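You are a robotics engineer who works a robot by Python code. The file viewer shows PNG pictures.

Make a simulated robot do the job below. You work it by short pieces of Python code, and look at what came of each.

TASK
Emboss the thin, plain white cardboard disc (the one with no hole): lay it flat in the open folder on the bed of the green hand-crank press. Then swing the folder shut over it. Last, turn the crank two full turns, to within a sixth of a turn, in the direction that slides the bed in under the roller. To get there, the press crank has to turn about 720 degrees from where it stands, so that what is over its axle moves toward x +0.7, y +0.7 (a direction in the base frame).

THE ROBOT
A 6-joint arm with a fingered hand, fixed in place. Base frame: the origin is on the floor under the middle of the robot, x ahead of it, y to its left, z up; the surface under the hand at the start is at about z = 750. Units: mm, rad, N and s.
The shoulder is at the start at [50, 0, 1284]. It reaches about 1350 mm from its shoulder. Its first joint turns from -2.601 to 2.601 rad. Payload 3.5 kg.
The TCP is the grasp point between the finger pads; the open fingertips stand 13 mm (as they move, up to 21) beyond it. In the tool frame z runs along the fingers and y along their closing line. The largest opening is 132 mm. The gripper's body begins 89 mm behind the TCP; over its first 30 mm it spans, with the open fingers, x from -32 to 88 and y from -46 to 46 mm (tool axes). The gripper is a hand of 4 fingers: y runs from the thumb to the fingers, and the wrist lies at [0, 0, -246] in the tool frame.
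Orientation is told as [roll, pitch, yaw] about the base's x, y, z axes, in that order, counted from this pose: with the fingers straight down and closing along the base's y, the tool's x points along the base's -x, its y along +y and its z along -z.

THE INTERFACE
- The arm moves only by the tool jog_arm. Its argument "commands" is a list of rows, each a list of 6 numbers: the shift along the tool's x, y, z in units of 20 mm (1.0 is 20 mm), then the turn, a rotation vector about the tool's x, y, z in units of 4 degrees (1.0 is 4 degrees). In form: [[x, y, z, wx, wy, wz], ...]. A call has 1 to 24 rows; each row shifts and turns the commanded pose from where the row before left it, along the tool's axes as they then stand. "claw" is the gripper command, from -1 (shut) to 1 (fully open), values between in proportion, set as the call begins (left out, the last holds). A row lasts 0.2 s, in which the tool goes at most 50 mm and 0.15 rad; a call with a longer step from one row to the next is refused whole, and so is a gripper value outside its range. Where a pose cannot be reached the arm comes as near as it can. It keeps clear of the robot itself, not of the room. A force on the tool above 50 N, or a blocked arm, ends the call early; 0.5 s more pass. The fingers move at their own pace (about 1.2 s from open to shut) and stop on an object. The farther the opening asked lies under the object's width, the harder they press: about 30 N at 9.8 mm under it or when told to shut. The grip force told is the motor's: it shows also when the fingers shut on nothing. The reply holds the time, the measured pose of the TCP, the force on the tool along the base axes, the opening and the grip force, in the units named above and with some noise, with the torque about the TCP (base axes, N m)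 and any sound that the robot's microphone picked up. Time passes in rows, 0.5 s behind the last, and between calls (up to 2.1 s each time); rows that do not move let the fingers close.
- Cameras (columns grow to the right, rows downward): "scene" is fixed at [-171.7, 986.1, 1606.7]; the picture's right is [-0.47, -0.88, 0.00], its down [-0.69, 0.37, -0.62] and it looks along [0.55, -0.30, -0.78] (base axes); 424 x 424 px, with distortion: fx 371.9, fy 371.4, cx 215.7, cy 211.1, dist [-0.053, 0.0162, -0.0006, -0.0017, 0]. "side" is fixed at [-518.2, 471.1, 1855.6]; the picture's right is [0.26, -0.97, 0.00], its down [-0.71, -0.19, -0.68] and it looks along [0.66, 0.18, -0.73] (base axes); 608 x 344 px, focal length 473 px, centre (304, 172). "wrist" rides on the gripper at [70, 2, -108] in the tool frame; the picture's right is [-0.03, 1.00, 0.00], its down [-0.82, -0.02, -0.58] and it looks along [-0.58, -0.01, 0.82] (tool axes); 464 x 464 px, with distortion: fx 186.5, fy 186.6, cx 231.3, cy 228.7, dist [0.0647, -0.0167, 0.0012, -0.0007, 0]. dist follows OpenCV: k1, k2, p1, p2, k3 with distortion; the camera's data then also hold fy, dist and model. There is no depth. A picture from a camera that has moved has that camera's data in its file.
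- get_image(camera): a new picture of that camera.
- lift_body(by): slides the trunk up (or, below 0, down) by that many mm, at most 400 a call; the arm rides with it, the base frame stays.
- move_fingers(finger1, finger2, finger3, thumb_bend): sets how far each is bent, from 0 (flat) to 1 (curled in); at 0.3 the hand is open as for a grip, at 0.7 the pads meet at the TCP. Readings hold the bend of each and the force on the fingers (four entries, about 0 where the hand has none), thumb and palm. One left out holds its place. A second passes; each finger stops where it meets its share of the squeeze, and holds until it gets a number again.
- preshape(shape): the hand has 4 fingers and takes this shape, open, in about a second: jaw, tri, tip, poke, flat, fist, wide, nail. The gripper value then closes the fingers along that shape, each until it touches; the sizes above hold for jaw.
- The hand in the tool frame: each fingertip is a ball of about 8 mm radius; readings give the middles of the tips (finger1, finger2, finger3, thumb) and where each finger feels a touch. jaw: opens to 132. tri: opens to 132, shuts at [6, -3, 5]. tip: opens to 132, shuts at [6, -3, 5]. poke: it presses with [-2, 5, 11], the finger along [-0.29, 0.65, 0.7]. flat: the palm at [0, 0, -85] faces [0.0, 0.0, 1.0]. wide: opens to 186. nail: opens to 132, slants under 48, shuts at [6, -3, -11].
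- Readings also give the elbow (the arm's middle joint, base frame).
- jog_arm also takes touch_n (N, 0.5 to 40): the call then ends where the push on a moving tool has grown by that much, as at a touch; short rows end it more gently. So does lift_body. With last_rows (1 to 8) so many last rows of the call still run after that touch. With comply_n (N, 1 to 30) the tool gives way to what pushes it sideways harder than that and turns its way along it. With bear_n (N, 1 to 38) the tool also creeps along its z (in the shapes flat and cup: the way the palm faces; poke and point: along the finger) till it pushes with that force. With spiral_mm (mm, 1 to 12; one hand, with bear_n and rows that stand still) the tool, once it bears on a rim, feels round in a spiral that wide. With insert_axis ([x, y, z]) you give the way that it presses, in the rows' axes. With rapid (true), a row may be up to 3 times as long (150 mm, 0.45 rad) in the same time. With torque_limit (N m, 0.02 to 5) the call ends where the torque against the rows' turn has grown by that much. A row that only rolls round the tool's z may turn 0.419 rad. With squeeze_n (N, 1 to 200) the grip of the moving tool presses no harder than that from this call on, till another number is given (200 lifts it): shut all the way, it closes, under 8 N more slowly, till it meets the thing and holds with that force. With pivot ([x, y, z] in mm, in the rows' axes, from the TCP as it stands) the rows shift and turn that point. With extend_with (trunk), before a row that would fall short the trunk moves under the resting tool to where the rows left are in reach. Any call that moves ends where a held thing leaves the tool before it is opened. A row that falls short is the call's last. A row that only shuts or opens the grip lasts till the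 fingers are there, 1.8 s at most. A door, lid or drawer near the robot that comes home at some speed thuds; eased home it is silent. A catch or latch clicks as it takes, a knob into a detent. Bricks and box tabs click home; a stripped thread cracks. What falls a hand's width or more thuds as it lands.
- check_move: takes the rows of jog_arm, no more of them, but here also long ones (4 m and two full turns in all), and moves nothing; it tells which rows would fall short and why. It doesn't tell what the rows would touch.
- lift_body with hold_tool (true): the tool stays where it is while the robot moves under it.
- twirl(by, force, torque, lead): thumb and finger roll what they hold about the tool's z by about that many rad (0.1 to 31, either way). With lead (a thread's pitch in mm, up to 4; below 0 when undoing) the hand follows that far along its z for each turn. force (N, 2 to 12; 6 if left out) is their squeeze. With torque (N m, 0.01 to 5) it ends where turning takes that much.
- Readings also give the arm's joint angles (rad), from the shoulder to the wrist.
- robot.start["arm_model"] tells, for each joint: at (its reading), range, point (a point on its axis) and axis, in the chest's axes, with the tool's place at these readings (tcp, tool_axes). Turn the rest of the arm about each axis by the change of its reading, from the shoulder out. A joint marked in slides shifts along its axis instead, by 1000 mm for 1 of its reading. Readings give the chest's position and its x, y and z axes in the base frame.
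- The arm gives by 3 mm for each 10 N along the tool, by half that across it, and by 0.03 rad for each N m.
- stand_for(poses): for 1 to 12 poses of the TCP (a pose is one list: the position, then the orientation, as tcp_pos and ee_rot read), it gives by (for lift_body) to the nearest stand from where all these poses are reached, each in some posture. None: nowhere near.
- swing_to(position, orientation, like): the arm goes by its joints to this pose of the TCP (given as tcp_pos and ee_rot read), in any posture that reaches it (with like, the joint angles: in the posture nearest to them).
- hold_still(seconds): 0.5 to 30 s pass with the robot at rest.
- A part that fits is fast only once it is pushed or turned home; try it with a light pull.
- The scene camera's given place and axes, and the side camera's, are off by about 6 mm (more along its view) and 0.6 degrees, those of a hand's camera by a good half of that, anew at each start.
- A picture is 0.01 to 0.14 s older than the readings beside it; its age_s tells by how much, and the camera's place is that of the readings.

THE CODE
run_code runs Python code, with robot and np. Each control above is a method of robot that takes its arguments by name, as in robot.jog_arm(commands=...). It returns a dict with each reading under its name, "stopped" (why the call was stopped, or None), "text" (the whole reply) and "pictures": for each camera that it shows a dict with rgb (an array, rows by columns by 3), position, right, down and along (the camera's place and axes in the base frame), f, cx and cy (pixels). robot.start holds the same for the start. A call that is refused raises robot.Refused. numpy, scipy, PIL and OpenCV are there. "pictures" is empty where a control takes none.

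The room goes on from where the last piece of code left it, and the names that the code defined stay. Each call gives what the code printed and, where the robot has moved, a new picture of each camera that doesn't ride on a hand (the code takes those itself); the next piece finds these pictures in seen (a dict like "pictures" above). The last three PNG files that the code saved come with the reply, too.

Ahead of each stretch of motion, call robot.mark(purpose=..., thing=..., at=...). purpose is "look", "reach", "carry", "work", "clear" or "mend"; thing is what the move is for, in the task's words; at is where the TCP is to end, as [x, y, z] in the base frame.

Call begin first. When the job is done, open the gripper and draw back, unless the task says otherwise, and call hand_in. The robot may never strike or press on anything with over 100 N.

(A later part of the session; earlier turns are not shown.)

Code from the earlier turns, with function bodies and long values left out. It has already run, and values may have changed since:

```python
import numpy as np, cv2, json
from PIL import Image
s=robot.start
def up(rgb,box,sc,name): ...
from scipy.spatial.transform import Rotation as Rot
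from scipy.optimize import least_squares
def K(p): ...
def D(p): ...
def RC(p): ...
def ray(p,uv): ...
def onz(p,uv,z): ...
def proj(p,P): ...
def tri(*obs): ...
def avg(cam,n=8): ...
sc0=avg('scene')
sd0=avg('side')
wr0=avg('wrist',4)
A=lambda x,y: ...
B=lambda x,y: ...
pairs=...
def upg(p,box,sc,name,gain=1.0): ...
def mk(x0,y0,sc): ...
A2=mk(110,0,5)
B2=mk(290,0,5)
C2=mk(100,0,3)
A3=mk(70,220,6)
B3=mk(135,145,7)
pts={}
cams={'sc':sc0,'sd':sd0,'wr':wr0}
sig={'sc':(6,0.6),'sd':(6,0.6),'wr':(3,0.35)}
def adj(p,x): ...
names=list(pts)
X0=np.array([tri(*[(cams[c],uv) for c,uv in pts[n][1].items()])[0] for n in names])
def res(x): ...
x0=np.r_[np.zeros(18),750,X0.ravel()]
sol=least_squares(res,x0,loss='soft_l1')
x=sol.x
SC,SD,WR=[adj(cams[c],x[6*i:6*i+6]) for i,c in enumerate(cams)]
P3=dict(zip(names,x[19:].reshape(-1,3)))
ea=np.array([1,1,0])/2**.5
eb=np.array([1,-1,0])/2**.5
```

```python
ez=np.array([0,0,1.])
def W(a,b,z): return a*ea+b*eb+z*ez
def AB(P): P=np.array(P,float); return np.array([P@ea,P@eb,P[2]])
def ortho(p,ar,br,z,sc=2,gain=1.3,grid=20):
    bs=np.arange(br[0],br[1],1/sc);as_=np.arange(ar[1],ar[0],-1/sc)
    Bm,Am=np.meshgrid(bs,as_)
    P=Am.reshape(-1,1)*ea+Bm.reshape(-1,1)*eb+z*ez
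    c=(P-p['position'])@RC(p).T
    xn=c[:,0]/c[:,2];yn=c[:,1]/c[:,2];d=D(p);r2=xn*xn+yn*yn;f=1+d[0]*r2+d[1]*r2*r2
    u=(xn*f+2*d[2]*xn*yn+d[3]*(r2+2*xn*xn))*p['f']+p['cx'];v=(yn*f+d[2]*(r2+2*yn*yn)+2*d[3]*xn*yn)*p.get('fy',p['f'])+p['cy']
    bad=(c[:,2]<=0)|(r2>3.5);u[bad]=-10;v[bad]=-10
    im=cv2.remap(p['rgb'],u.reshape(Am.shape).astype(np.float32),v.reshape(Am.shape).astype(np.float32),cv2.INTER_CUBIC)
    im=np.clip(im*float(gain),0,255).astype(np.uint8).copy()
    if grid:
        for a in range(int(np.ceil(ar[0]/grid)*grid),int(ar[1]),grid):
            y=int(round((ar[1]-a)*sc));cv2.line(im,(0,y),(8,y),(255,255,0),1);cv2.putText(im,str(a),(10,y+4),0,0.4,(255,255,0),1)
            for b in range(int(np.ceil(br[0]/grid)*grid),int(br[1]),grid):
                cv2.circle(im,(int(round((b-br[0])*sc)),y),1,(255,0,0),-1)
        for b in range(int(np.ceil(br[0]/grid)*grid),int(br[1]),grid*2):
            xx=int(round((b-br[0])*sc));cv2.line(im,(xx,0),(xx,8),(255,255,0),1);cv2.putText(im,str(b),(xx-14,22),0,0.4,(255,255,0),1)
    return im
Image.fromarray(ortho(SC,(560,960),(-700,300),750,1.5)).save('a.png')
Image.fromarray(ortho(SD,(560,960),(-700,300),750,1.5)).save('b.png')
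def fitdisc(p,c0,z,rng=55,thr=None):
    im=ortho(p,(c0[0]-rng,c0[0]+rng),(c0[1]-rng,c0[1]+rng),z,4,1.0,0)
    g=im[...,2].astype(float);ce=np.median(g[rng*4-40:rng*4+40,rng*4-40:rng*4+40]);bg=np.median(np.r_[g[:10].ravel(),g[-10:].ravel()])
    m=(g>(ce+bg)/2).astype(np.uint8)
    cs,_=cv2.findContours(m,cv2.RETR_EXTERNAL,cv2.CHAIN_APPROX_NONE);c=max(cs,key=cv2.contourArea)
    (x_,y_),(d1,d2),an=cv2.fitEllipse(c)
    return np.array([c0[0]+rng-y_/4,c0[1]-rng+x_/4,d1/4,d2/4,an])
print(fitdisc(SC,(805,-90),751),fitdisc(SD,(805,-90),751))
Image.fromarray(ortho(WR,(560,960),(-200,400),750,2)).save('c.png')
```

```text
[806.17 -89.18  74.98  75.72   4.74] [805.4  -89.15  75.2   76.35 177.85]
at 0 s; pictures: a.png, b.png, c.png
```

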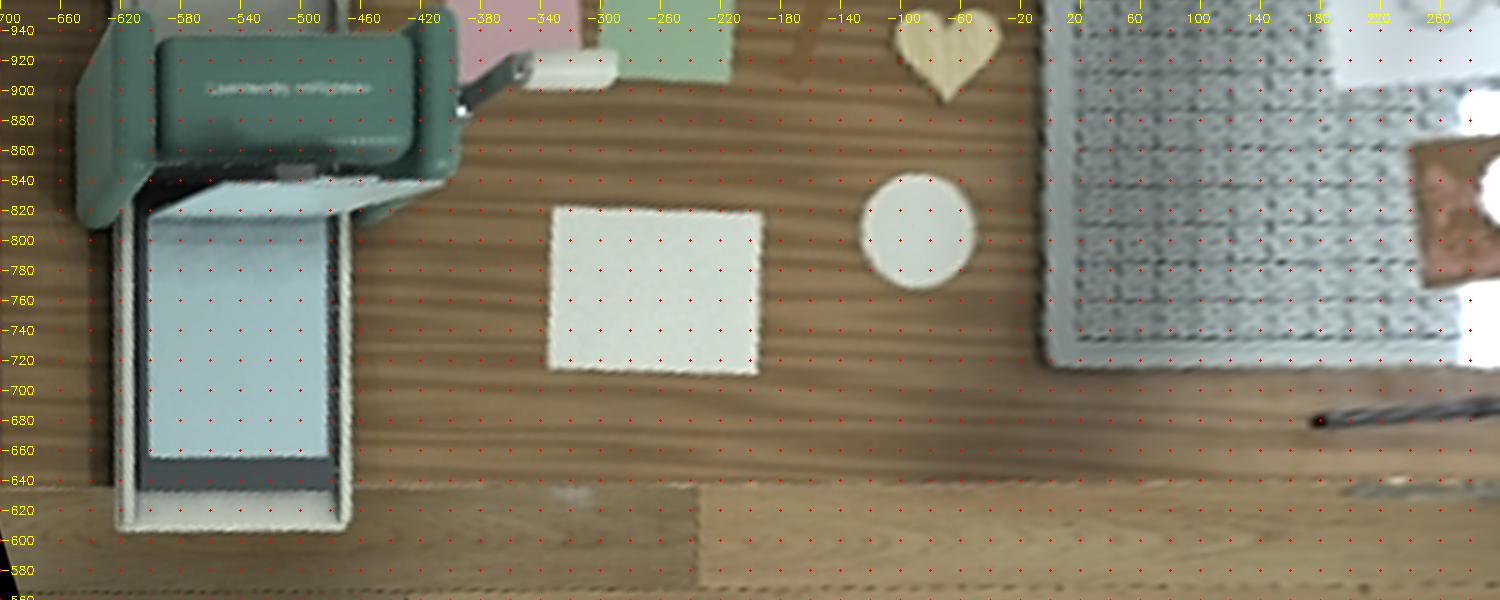

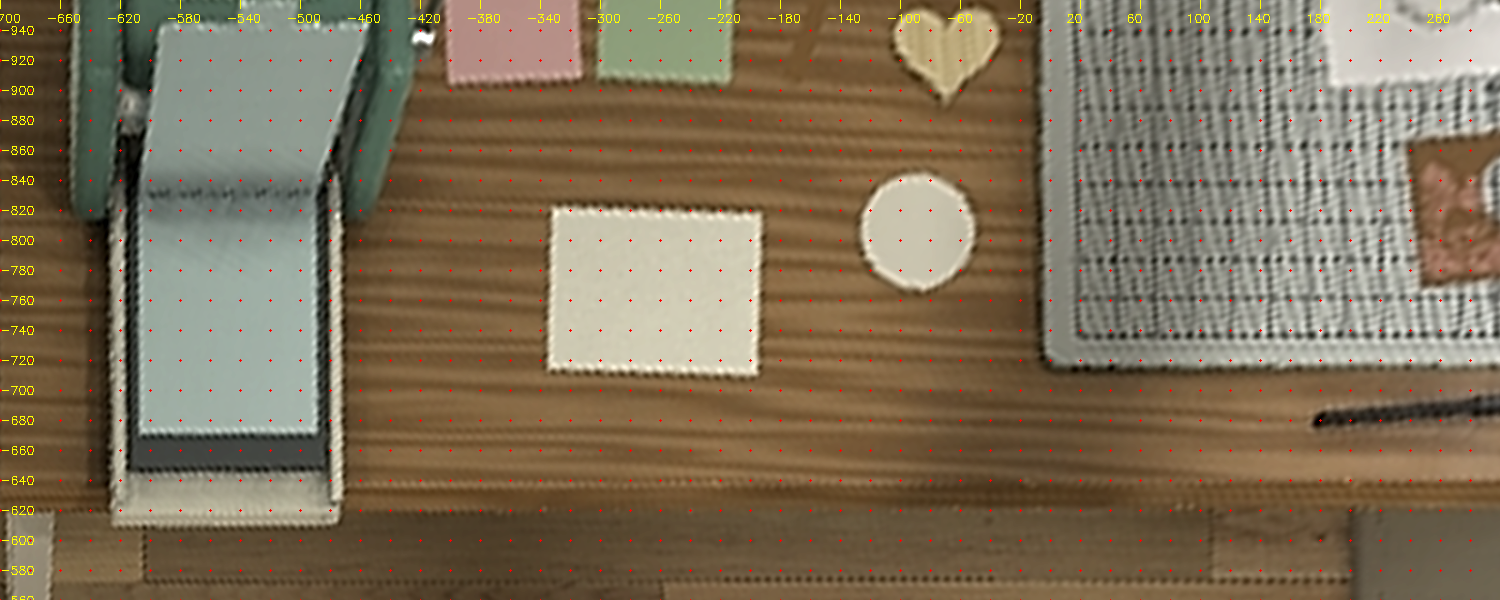

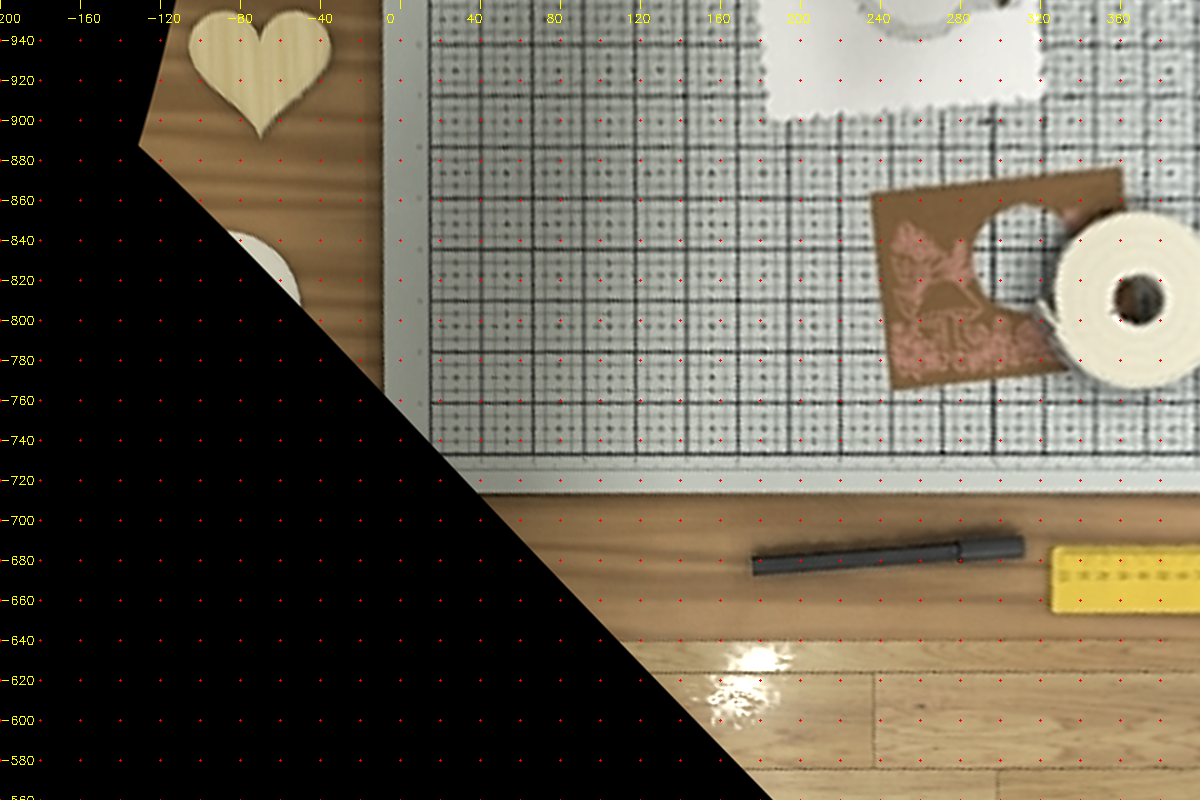

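```python
R0=np.diag([-1.,1,-1])
def RfromE(e): return Rot.from_euler('xyz',e).as_matrix()@R0
def EfromR(R): return Rot.from_matrix(R@R0.T).as_euler('xyz')
def Rp(phi,yaw=0.,tb=0.):
    # phi: hand's dip below the horizontal, pointing along +a (90 = straight down); tool x = +b
    p=np.radians(phi);z=np.cos(p)*ea-np.sin(p)*ez;x=eb;y=np.cross(z,x)
    return Rot.from_rotvec(ez*np.radians(yaw)).as_matrix()@Rot.from_rotvec(ea*np.radians(tb)).as_matrix()@np.c_[x,y,z]
def row(P0,Ra,P1,Rb):
    return list(Ra.T@(P1-P0)/20)+list(np.degrees(Rot.from_matrix(Ra.T@Rb).as_rotvec())/4)
def rows_of(P0,Ra,poses):
    out=[]
    for P,R in poses: out.append(row(P0,Ra,P,R));P0,Ra=P,R
    return out
def ik(P,R):
    w=P-246.3*R[:,2];d=w[:2]-[50,0];r=np.linalg.norm(d);t=np.arctan2(d[1],d[0])
    Rb=Rot.from_rotvec(ez*t).as_matrix();M=Rb.T@R;z=M[:,2]
    j6=-np.arccos(z[0]);j5=np.arctan2(z[1],-z[2])
    # at j5=0,j6=-90deg: z=-ez
    M0=Rot.from_rotvec([j5,0,0]).as_matrix()@Rot.from_rotvec([0,-(j6+np.pi/2),0]).as_matrix()
    Q=M0.T@M@R0.T;yaw=np.arctan2(Q[1,0],Q[0,0]);j7=(-yaw-np.pi/2+np.pi)%(2*np.pi)-np.pi
    return np.array([-t,r,w[2],j5,j6,j7])
Pc=np.array(s['tcp_pos']);Rc=RfromE(s['ee_rot'])
print(ik(Pc,Rc))
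plan=[(W(820,-89,800),Rp(90,-25)),(W(820,-89,764),Rp(90,-25)),(W(660,-325,764),Rp(90)),(W(640,-325,800),Rp(70)),(W(600,-330,790),Rp(30)),(W(595,-330,751),Rp(0)),(W(618,-325,751),Rp(0)),(W(618,-400,850),Rp(10)),(W(715,-551,825),Rp(40)),(W(810,-551,950),Rp(80)),(W(852,-400,915),Rp(90)),(W(915,-400,850),Rp(90)),(W(852,-400,785),Rp(90))]
for P,R in plan: print(ik(P,R))
r=robot.check_move(commands=rows_of(Pc,Rc,plan));print(r['text'])
r=robot.stand_for(poses=[list(P)+list(EfromR(R)) for P,R in plan[:3]]);print(r['text'])
```

```text
[  -0.55  764.16 1283.7     0.     -1.57   -1.02]
[  -0.94  794.44 1046.3    -0.     -1.57   -2.55]
[  -0.94  794.44 1010.3    -0.     -1.57   -2.55]
[  -1.31  721.14 1010.3    -0.     -1.57   -2.62]
[  -1.39  632.99 1031.45   -0.2    -1.29   -2.51]
[ -1.59 506.88 913.15  -0.9   -0.93  -2.02]
[ -1.65 481.32 751.    -1.57  -0.86  -1.57]
[ -1.61 492.93 751.    -1.57  -0.82  -1.57]
[ -1.69 552.44 892.77  -1.35  -0.92  -1.71]
[ -1.66 764.76 983.32  -0.74  -1.06  -2.06]
[  -1.46  937.79 1192.56   -0.11   -1.43   -2.46]
[  -1.28  925.44 1161.3    -0.     -1.57   -2.65]
[  -1.24  981.48 1096.3    -0.     -1.57   -2.68]
[  -1.28  925.44 1031.3    -0.     -1.57   -2.65]
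would fall short: row 1, 2, 3, 4, 5, 6, 7, 8, 9, 10, 11, 12, 13 (row 1: the arm can't take that pose from this posture; short by 384.0 mm and 1.92 rad; no clear posture reaches the last pose from here; with extend_with the robot looks for a place from which the rows are in reach)
fingertips at the last pose, as now bent (base frame): [[279.0, 820.0, 780.0], [254.0, 845.0, 780.0], [358.0, 950.0, 780.0], [384.0, 925.0, 780.0]]
by: None
at 0 s; pictures: scene, side
```

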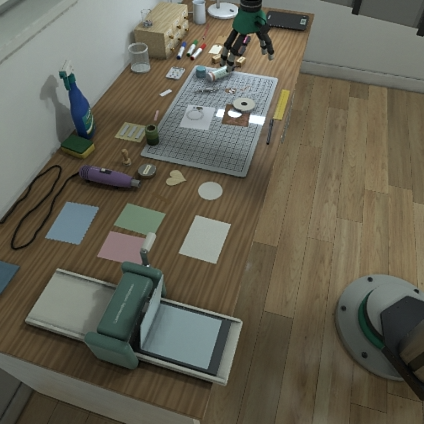

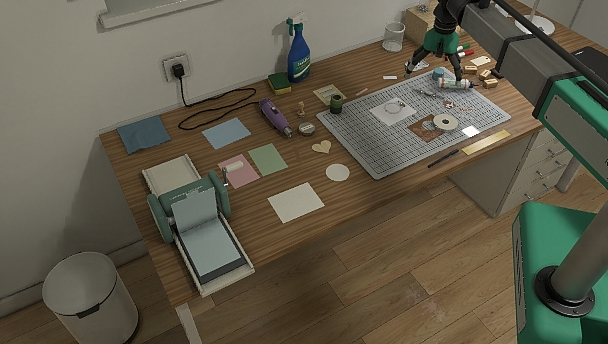

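```python
for dz in [10,20,30,40,60,80,120,200,-15]:
    r=robot.check_move(commands=[[0,0,dz/20,0,0,0]]);print(dz,r['text'].split('\n')[0])
r=robot.check_move(commands=rows_of(Pc,Rc,[(W(820,-89,1037),Rp(90,-25))]));print(r['text'])
for P,R in plan:
    r=robot.stand_for(poses=[list(P)+list(EfromR(R))]);print(AB(P),r['text'])
print(r.keys())
```

```text
10 would fall short: row 1 (row 1: the arm can't take that pose from this posture; short by 10.0 mm and 0.0 rad; no clear posture reaches the last pose from here; with extend_with the robot looks for a place from which the rows are in reach)
20 would fall short: row 1 (row 1: the arm can't take that pose from this posture; short by 20.0 mm and 0.0 rad; no clear posture reaches the last pose from here; with extend_with the robot looks for a place from which the rows are in reach)
30 would fall short: row 1 (row 1: the arm can't take that pose from this posture; short by 30.0 mm and 0.0 rad; no clear posture reaches the last pose from here; with extend_with the robot looks for a place from which the rows are in reach)
40 would fall short: row 1 (row 1: the arm can't take that pose from this posture; short by 39.0 mm and 0.0 rad; no clear posture reaches the last pose from here; with extend_with the robot looks for a place from which the rows are in reach)
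60 would fall short: row 1 (row 1: the arm can't take that pose from this posture; short by 60.0 mm and 0.0 rad; no clear posture reaches the last pose from here; with extend_with the robot looks for a place from which the rows are in reach)
80 would fall short: row 1 (row 1: the arm can't take that pose from this posture; short by 79.0 mm and 0.0 rad; no clear posture reaches the last pose from here; with extend_with the robot looks for a place from which the rows are in reach)
120 would fall short: row 1 (row 1: the arm can't take that pose from this posture; short by 119.0 mm and 0.0 rad; no clear posture reaches the last pose from here; with extend_with the robot looks for a place from which the rows are in reach)
200 would fall short: row 1 (row 1: the arm can't take that pose from this posture; short by 199.0 mm and 0.0 rad; the last pose is in reach with the trunk moved by -200.0 mm; with extend_with the robot looks for a place from which the rows are in reach)
-15 would fall short: row 1 (row 1: the arm can't take that pose from this posture; short by 15.0 mm and 0.0 rad; no clear posture reaches the last pose from here; with extend_with the robot looks for a place from which the rows are in reach)
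every row is in reach
fingertips at the last pose, as now bent (base frame): [[453.0, 601.0, 1032.0], [441.0, 634.0, 1032.0], [580.0, 685.0, 1032.0], [592.0, 652.0, 1032.0]]
[820. -89. 800.] by: None
[820. -89. 764.] by: None
[ 660. -325.  764.] by: None
[ 640. -325.  800.] by: None
[ 600. -330.  790.] by: None
[ 595. -330.  751.] by: None
[ 618. -325.  751.] by: None
[ 618. -400.  850.] by: None
[ 715. -551.  825.] by: -300.0
[ 810. -551.  950.] by: None
[ 852. -400.  915.] by: None
[ 915. -400.  850.] by: None
[ 852. -400.  785.] by: None
dict_keys(['stopped', 'text', 'by', 'pictures'])
at 0 s; pictures: scene, side
```

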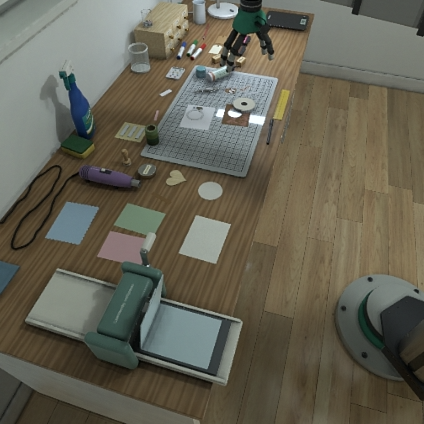

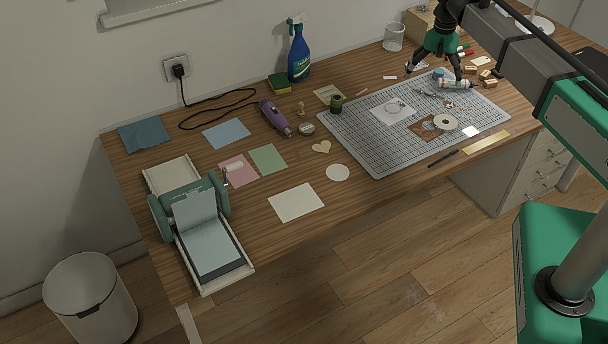

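```python
from scipy.spatial.transform import Slerp
LW=246.3
last=s
def show(r):
    global last
    last=r
    P=np.array(r['tcp_pos']);R=RfromE(r['ee_rot'])
    print('stop',r['stopped'],'| t',r['clock'],'abz',AB(P),'phi %.1f'%np.degrees(np.arctan2(-R[2,2],R[:,2]@ea)),'x_ab',AB(R[:,0]),'H %.1f'%(P[2]-LW*R[2,2]),'F(abz)',AB(r['force']),'op',r['opening'],r['gripper_force'],'chest',r['chest position'][2],'J',r['joint angles'])
    for l in r['text'].split('\n'):
        if 'sound' in l or 'short' in l or 'heard' in l: print('  >>',l)
    return r
def prof(n,ramp=0.25):
    t=(np.arange(n)+.5)/n;v=np.minimum(1,np.minimum(t,1-t)/ramp);return np.cumsum(v)/v.sum()
def line(P0,Ra,P1,Rb,n,ramp=0.25):
    sl=Slerp([0,1],Rot.from_matrix([Ra,Rb]))
    return [(P0+(P1-P0)*u,sl(min(u,1)).as_matrix()) for u in prof(n,ramp)]
def maxstep(rows):
    r=np.array(rows);return np.linalg.norm(r[:,:3],axis=1).max()*20,np.radians(np.linalg.norm(r[:,3:],axis=1).max()*4)
Rs=Rp(90,-20)
Pd=W(805.7,-89.2,0)-Rs[:,1]*13
Pc=np.array([700.9,401.0,1037.5]);Rc=RfromE([0,0,0])
Pd[2]=Pc[2]
poses=line(Pc,Rc,Pd,Rs,19,0.2)+[(Pd-ez*10,Rs)]
rows=rows_of(Pc,Rc,poses);print(maxstep(rows),AB(Pd))
robot.mark(purpose='reach',thing='white cardboard disc',at=[float(Pd[0]),float(Pd[1]),764.0])
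r=show(robot.jog_arm(commands=rows,claw=-1,squeeze_n=12));print(r['text'])
w1=avg('wrist',3);upg(w1,(0,0,464,464),2,'a.png',1.1)
```

```text
(np.float64(19.679429840544493), np.float64(0.1319565541732739)) [ 817.92  -84.75 1037.5 ]
stop None | t 4.5 abz [ 818.33  -87.47 1038.1 ] phi 90.1 x_ab [-0.34  0.94  0.  ] H 1284.4 F(abz) [ 0.78 -0.78  0.3 ] op 12.7 0.1 chest 1286.0 J [-0.939, 0.0, 0.147, 0.166, -0.002, -1.571, -2.637]
  >> out of reach, approached as far as the arm can: row 20 (row 20: the arm can't take that pose from this posture; short by 10.0 mm and 0.0 rad)
clock: 4.5
tcp_pos: [516.8, 640.5, 1038.1]
ee_rot: [0.002, 0.0, 2.007]
force: [0.0, 1.1, 0.3]
wrist_torque: [0.01, 0.01, 0.02]
opening: 12.7
gripper_force: 0.1
shape: jaw
bend: [0.66, 0.66, 0.67, 0.65]
finger forces: [0.1, 0.0, 0.1, 0.0, 0.0, 0.1]
fingertips: [[17.5, 15.5, 6.4], [-18.6, 15.0, 6.3], [-18.3, -13.5, 6.1], [17.8, -15.4, 6.0]]
joint angles: [-0.939, 0.0, 0.147, 0.166, -0.002, -1.571, -2.637]
elbow: [459.1, 559.1, 1285.3]
out of reach, approached as far as the arm can: row 20 (row 20: the arm can't take that pose from this posture; short by 10.0 mm and 0.0 rad)
joints allow a turn about the tool's z of: [5.585, -0.349]
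trunk travel left (down, up): [-949.0, 21.0]
chest position: [1.1, 0.4, 1286.0]
chest axes: [[1.0, 0.0, 0.0], [0.0, 1.0, 0.0], [0.0, 0.0, 1.0]]
at 5 s; pictures: scene, side, a.png
```

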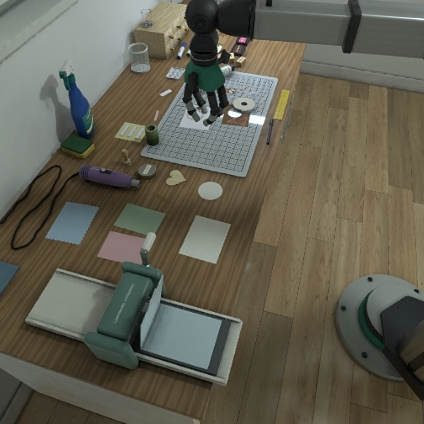

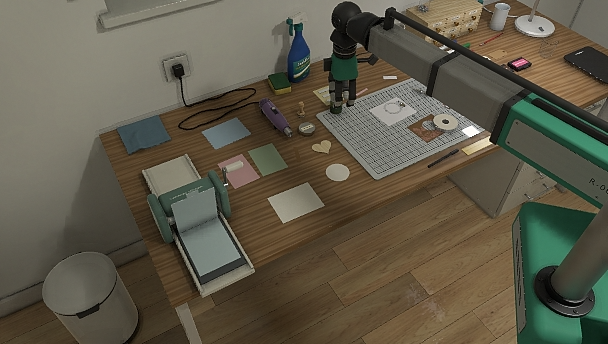

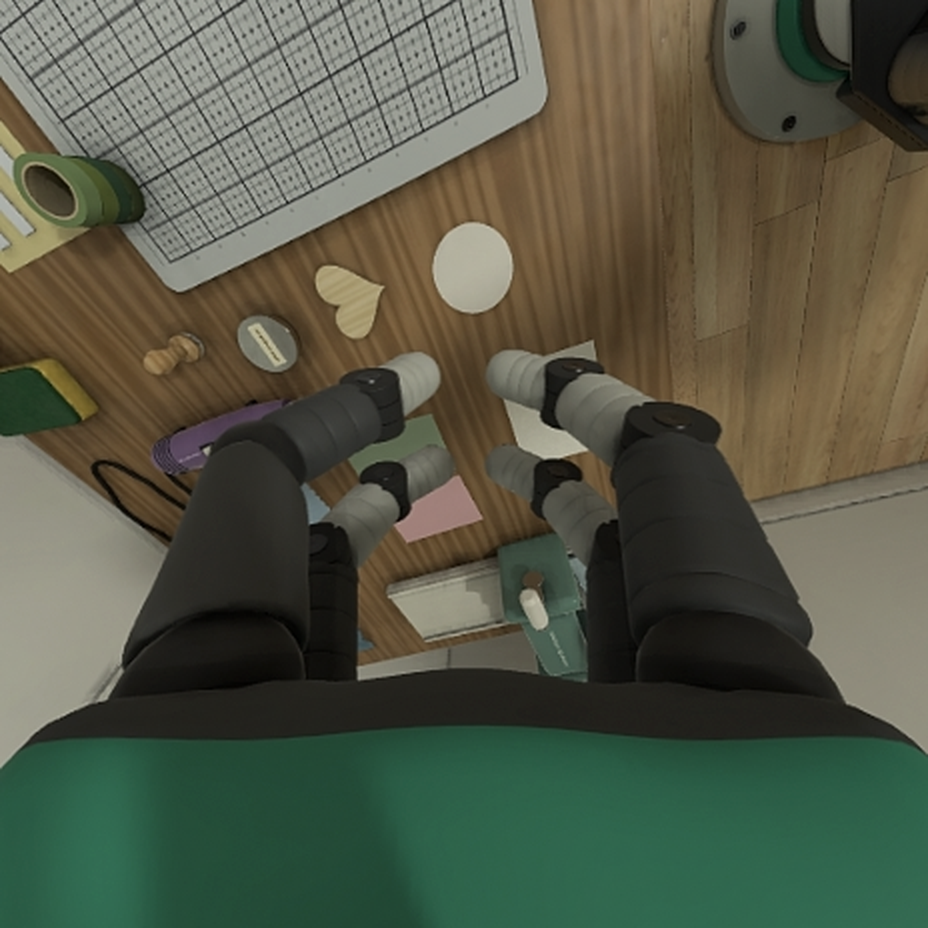

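```python
print(fitdisc(w1,(805,-90),751))
r=show(robot.lift_body(by=-250));print(r['fingertips'],r['bend'])
w2=avg('wrist',3);upg(w2,(0,0,464,464),2,'a.png',1.1)
Image.fromarray(ortho(w2,(600,900),(-300,0),751,3,1.1)).save('b.png')
```

```text
[805.71 -81.74  74.93  75.32   0.42]
stop None | t 8.1 abz [817.56 -85.98 786.  ] phi 90.1 x_ab [-0.34  0.94  0.  ] H 1032.3 F(abz) [ 0.07 -0.49  0.6 ] op 0.0 12.5 chest 1033.9 J [-0.939, 0.0, 0.147, 0.166, -0.002, -1.571, -2.637]
[[17.8, 4.9, 5.4], [-18.3, 5.8, 5.0], [-17.9, -4.1, 4.5], [17.8, -5.4, 5.9]] [0.71, 0.71, 0.71, 0.7]
at 8 s; pictures: scene, side, a.png, b.png
```

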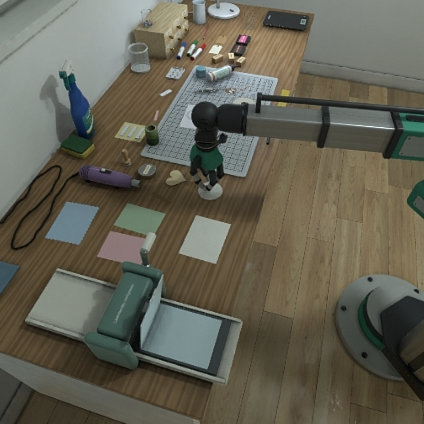

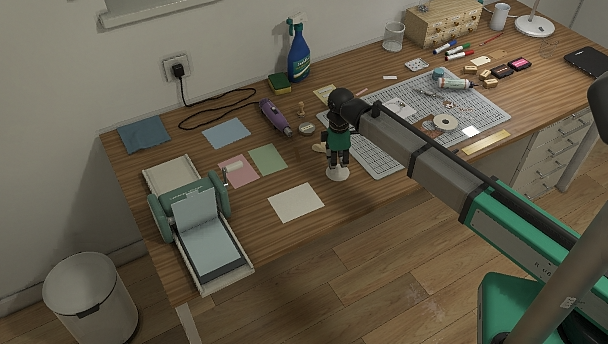

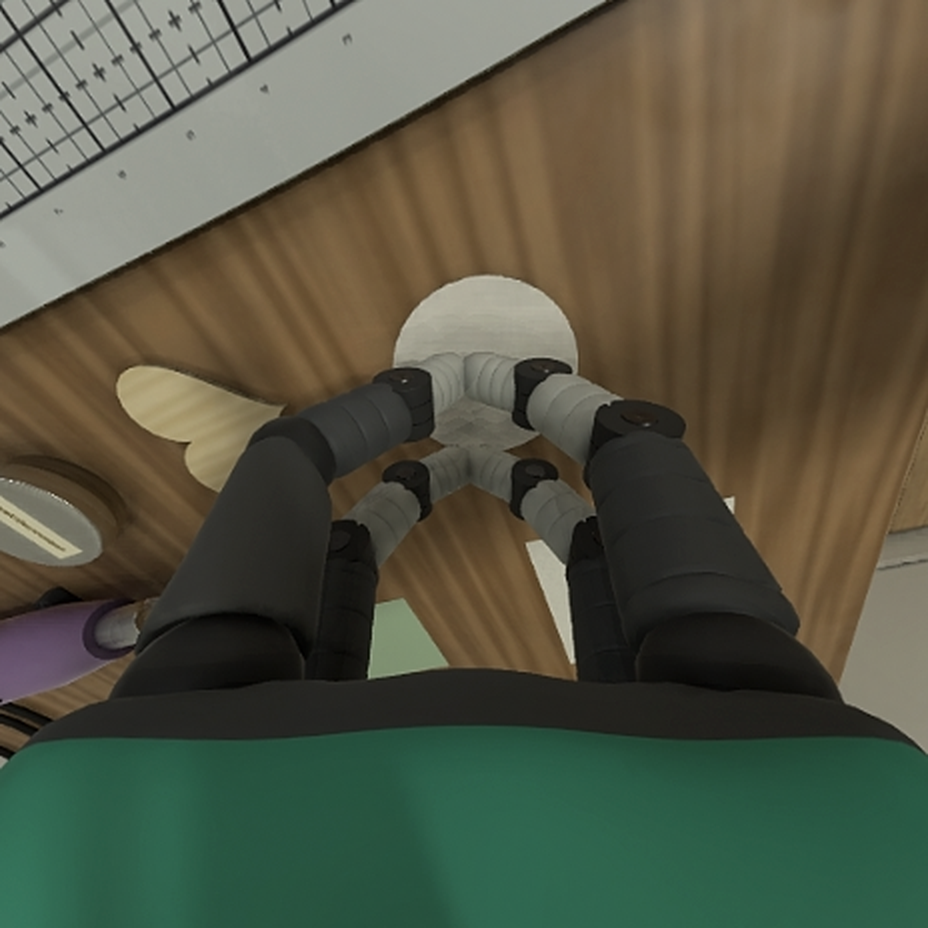

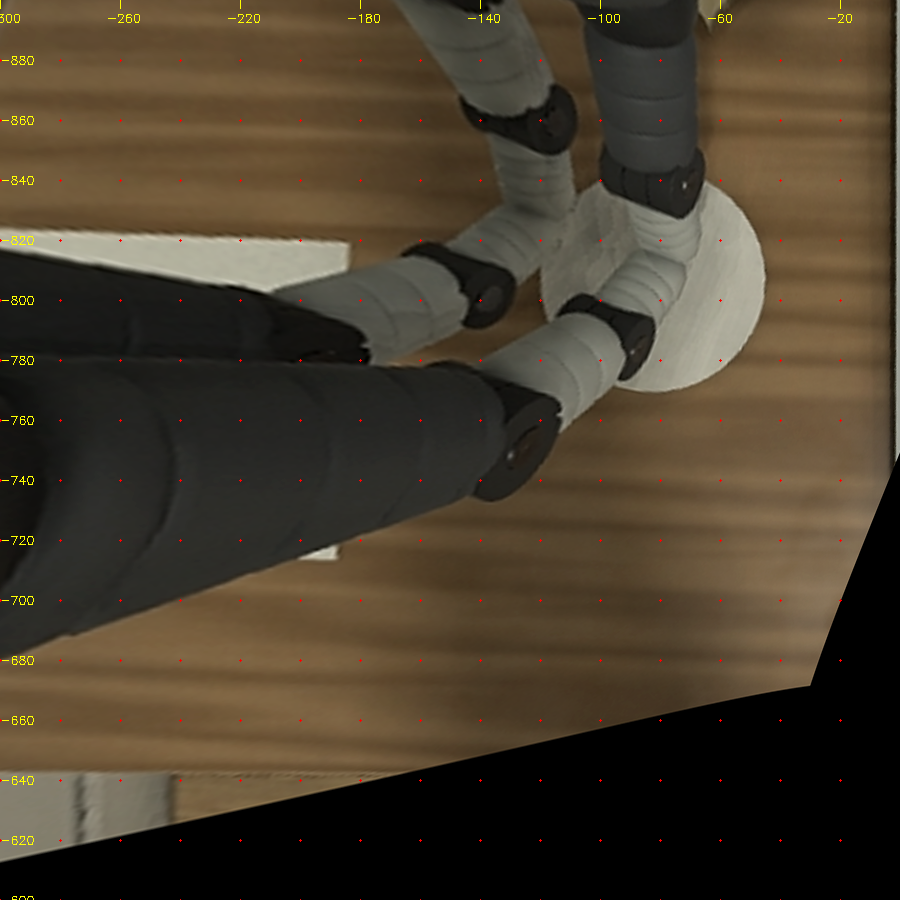

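```python
r=show(robot.lift_body(by=-27,touch_n=3));print(r['text'])
```

```text
stop the force on the tool changed by as much as was asked; the commanded pose is now the measured one | t 10.3 abz [818.55 -85.56 766.2 ] phi 90.1 x_ab [-0.34  0.94 -0.  ] H 1012.5 F(abz) [ 0.71 -0.14  0.9 ] op 0.0 12.3 chest 1012.9 J [-0.939, 0.0, 0.147, 0.166, 0.0, -1.571, -2.637]
clock: 10.3
tcp_pos: [518.3, 639.3, 766.2]
ee_rot: [0.002, -0.002, 2.007]
force: [0.4, 0.6, 0.9]
wrist_torque: [0.03, 0.03, 0.01]
opening: 0.0
gripper_force: 12.3
shape: jaw
bend: [0.71, 0.71, 0.71, 0.7]
finger forces: [0.0, 0.1, 0.1, 0.1, 0.0, 0.0]
fingertips: [[17.8, 4.9, 5.4], [-18.3, 5.8, 5.0], [-17.9, -4.1, 4.5], [17.8, -5.4, 5.9]]
joint angles: [-0.939, 0.0, 0.147, 0.166, 0.0, -1.571, -2.637]
elbow: [458.4, 558.0, 1012.4]
trunk travel left (down, up): [-677.0, 293.0]
chest position: [-0.7, 0.7, 1012.9]
chest axes: [[1.0, 0.0, 0.0001], [0.0, 1.0, 0.0001], [-0.0001, -0.0001, 1.0]]
stopped: the force on the tool changed by as much as was asked; the commanded pose is now the measured one
at 10 s; pictures: scene, side
```

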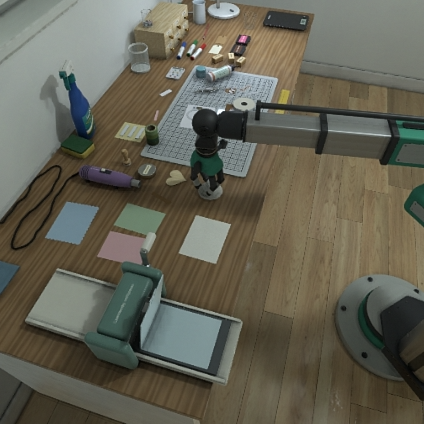

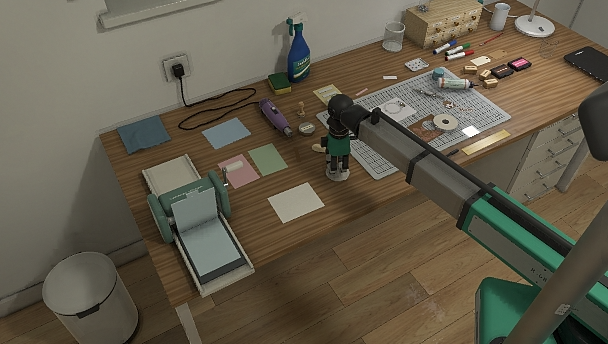

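```python
robot.mark(purpose='work',thing='white cardboard disc',at=[518.0,639.5,763.5])
r=show(robot.lift_body(by=-2));print(r['finger forces'],r['fingertips'])
w3=avg('wrist',3);upg(w3,(130,100,330,300),4,'a.png',1.1)
Image.fromarray(ortho(w3,(740,880),(-150,-10),751.5,6,1.1,10)).save('b.png')
```

```text
stop None | t 10.9 abz [818.33 -85.63 765.7 ] phi 89.8 x_ab [-0.34  0.94 -0.  ] H 1012.0 F(abz) [ 1.63 -0.07 20.3 ] op 0.0 11.9 chest 1009.5 J [-0.939, 0.0, 0.147, 0.166, 0.0, -1.569, -2.637]
[0.1, 0.0, 0.0, 0.0, 0.0, 0.1] [[17.8, 4.9, 5.4], [-18.3, 5.8, 5.0], [-17.9, -4.1, 4.5], [17.8, -5.4, 5.9]]
at 11 s; pictures: scene, side, a.png, b.png
```

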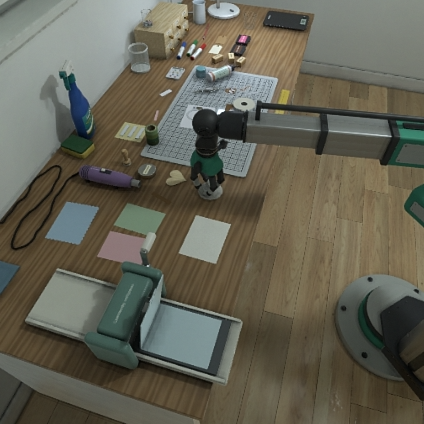

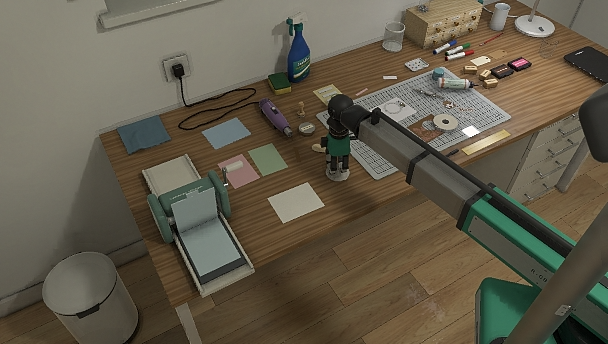

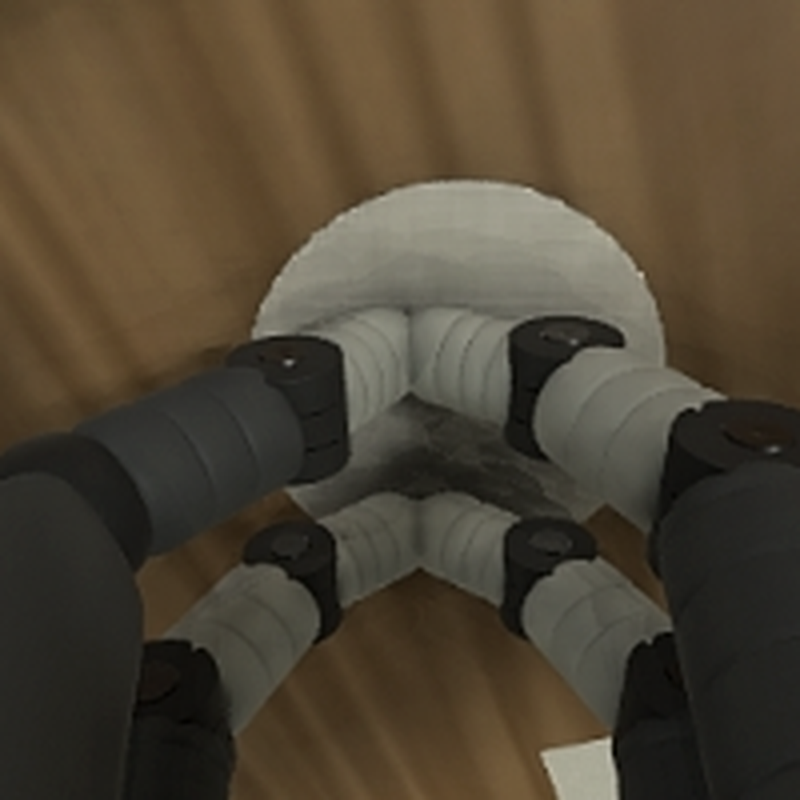

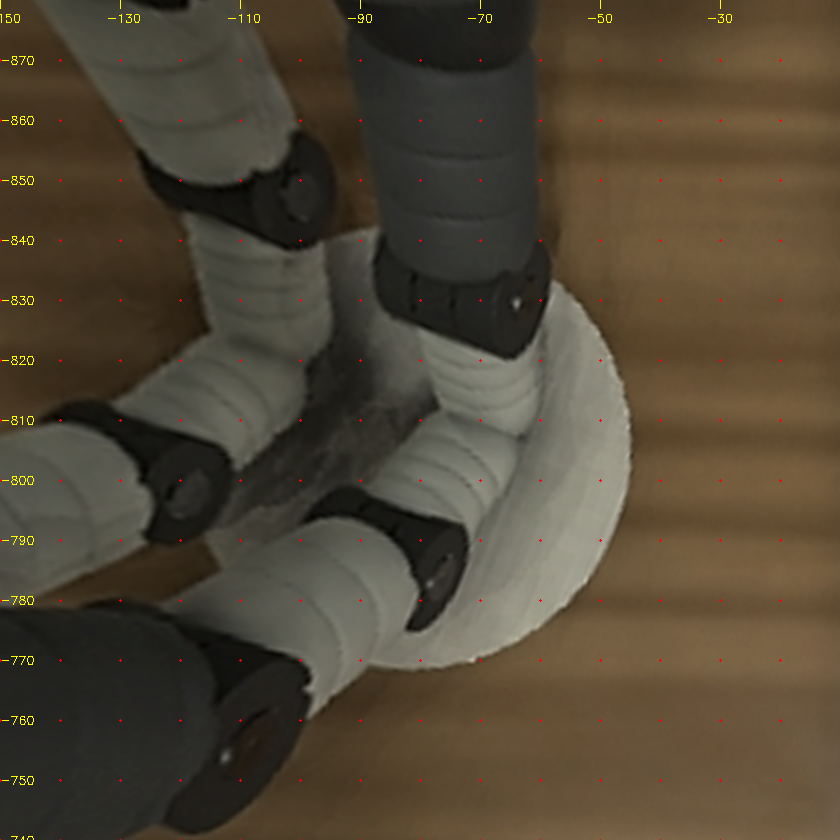

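```python
r=show(robot.lift_body(by=2));print(r['text'])
```

```text
stop None | t 11.4 abz [818.41 -85.56 765.9 ] phi 89.9 x_ab [-0.34  0.94 -0.  ] H 1012.2 F(abz) [ 0.71 -0.42  5.4 ] op 0.0 12.0 chest 1010.4 J [-0.939, 0.0, 0.145, 0.166, 0.0, -1.569, -2.637]
clock: 11.4
tcp_pos: [518.2, 639.2, 765.9]
ee_rot: [-0.002, -0.001, 2.004]
force: [0.2, 0.8, 5.4]
wrist_torque: [0.05, 0.03, 0.0]
opening: 0.0
gripper_force: 12.0
shape: jaw
bend: [0.71, 0.71, 0.71, 0.71]
finger forces: [0.1, 0.0, 0.0, 0.0, 0.0, 0.1]
fingertips: [[17.8, 4.9, 5.4], [-18.3, 5.8, 5.0], [-17.9, -4.1, 4.5], [17.8, -5.4, 5.9]]
joint angles: [-0.939, 0.0, 0.145, 0.166, 0.0, -1.569, -2.637]
elbow: [458.4, 557.1, 1010.2]
trunk travel left (down, up): [-677.0, 293.0]
chest position: [0.1, -1.1, 1010.4]
chest axes: [[1.0, 0.0, 0.0002], [0.0, 1.0, 0.0003], [-0.0002, -0.0003, 1.0]]
at 11 s; pictures: scene, side
```

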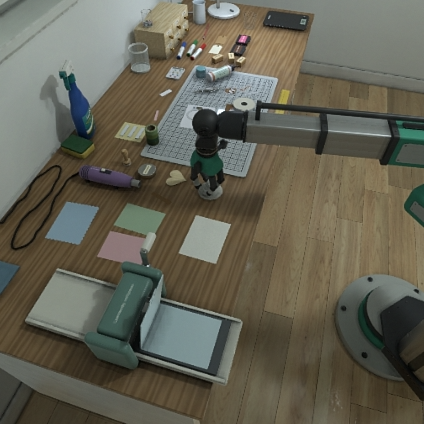

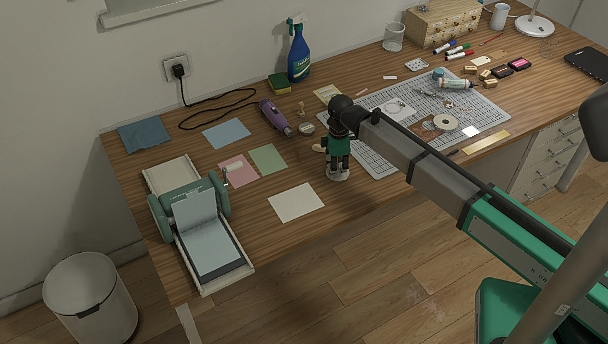

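```python
w3=avg('wrist',4);sc1=avg('scene',4);sd1=avg('side',4)
def tipsW(r):
    P=np.array(r['tcp_pos']);R=RfromE(r['ee_rot']);return P+np.array(r['fingertips'])@R.T
def drawtips(p,r,box,sc,gain=1.2):
    x0,y0,x1,y1=box
    im=np.array(Image.fromarray(np.clip(p['rgb'][y0:y1,x0:x1]*float(gain),0,255).astype(np.uint8)).resize(((x1-x0)*sc,(y1-y0)*sc),Image.LANCZOS))
    for T in tipsW(r):
        d=T-p['position'];d/=np.linalg.norm(d);u=np.cross(d,[0.3,0.2,1]);u/=np.linalg.norm(u);v=np.cross(d,u)
        th=np.linspace(0,2*np.pi,24);c=proj(p,T+8*(np.outer(np.cos(th),u)+np.outer(np.sin(th),v)))
        c=((c-[x0,y0]+.5)*sc-.5).round().astype(np.int32);cv2.polylines(im,[c],True,(255,0,0),1)
    return im
Image.fromarray(drawtips(w3,last,(180,140,300,260),7)).save('a.png')
def same(pnew,pcal):
    q=dict(pcal);q['rgb']=pnew['rgb'];return q
Image.fromarray(np.hstack([drawtips(same(sc1,SC),last,(180,150,240,210),10),drawtips(same(sd1,SD),last,(308,135,368,195),10)])).save('b.png')
Image.fromarray(ortho(w1,(600,1000),(-420,60),750.5,2.5,1.1)).save('c.png')
```

```text
at 11 s; pictures: a.png, b.png, c.png
```

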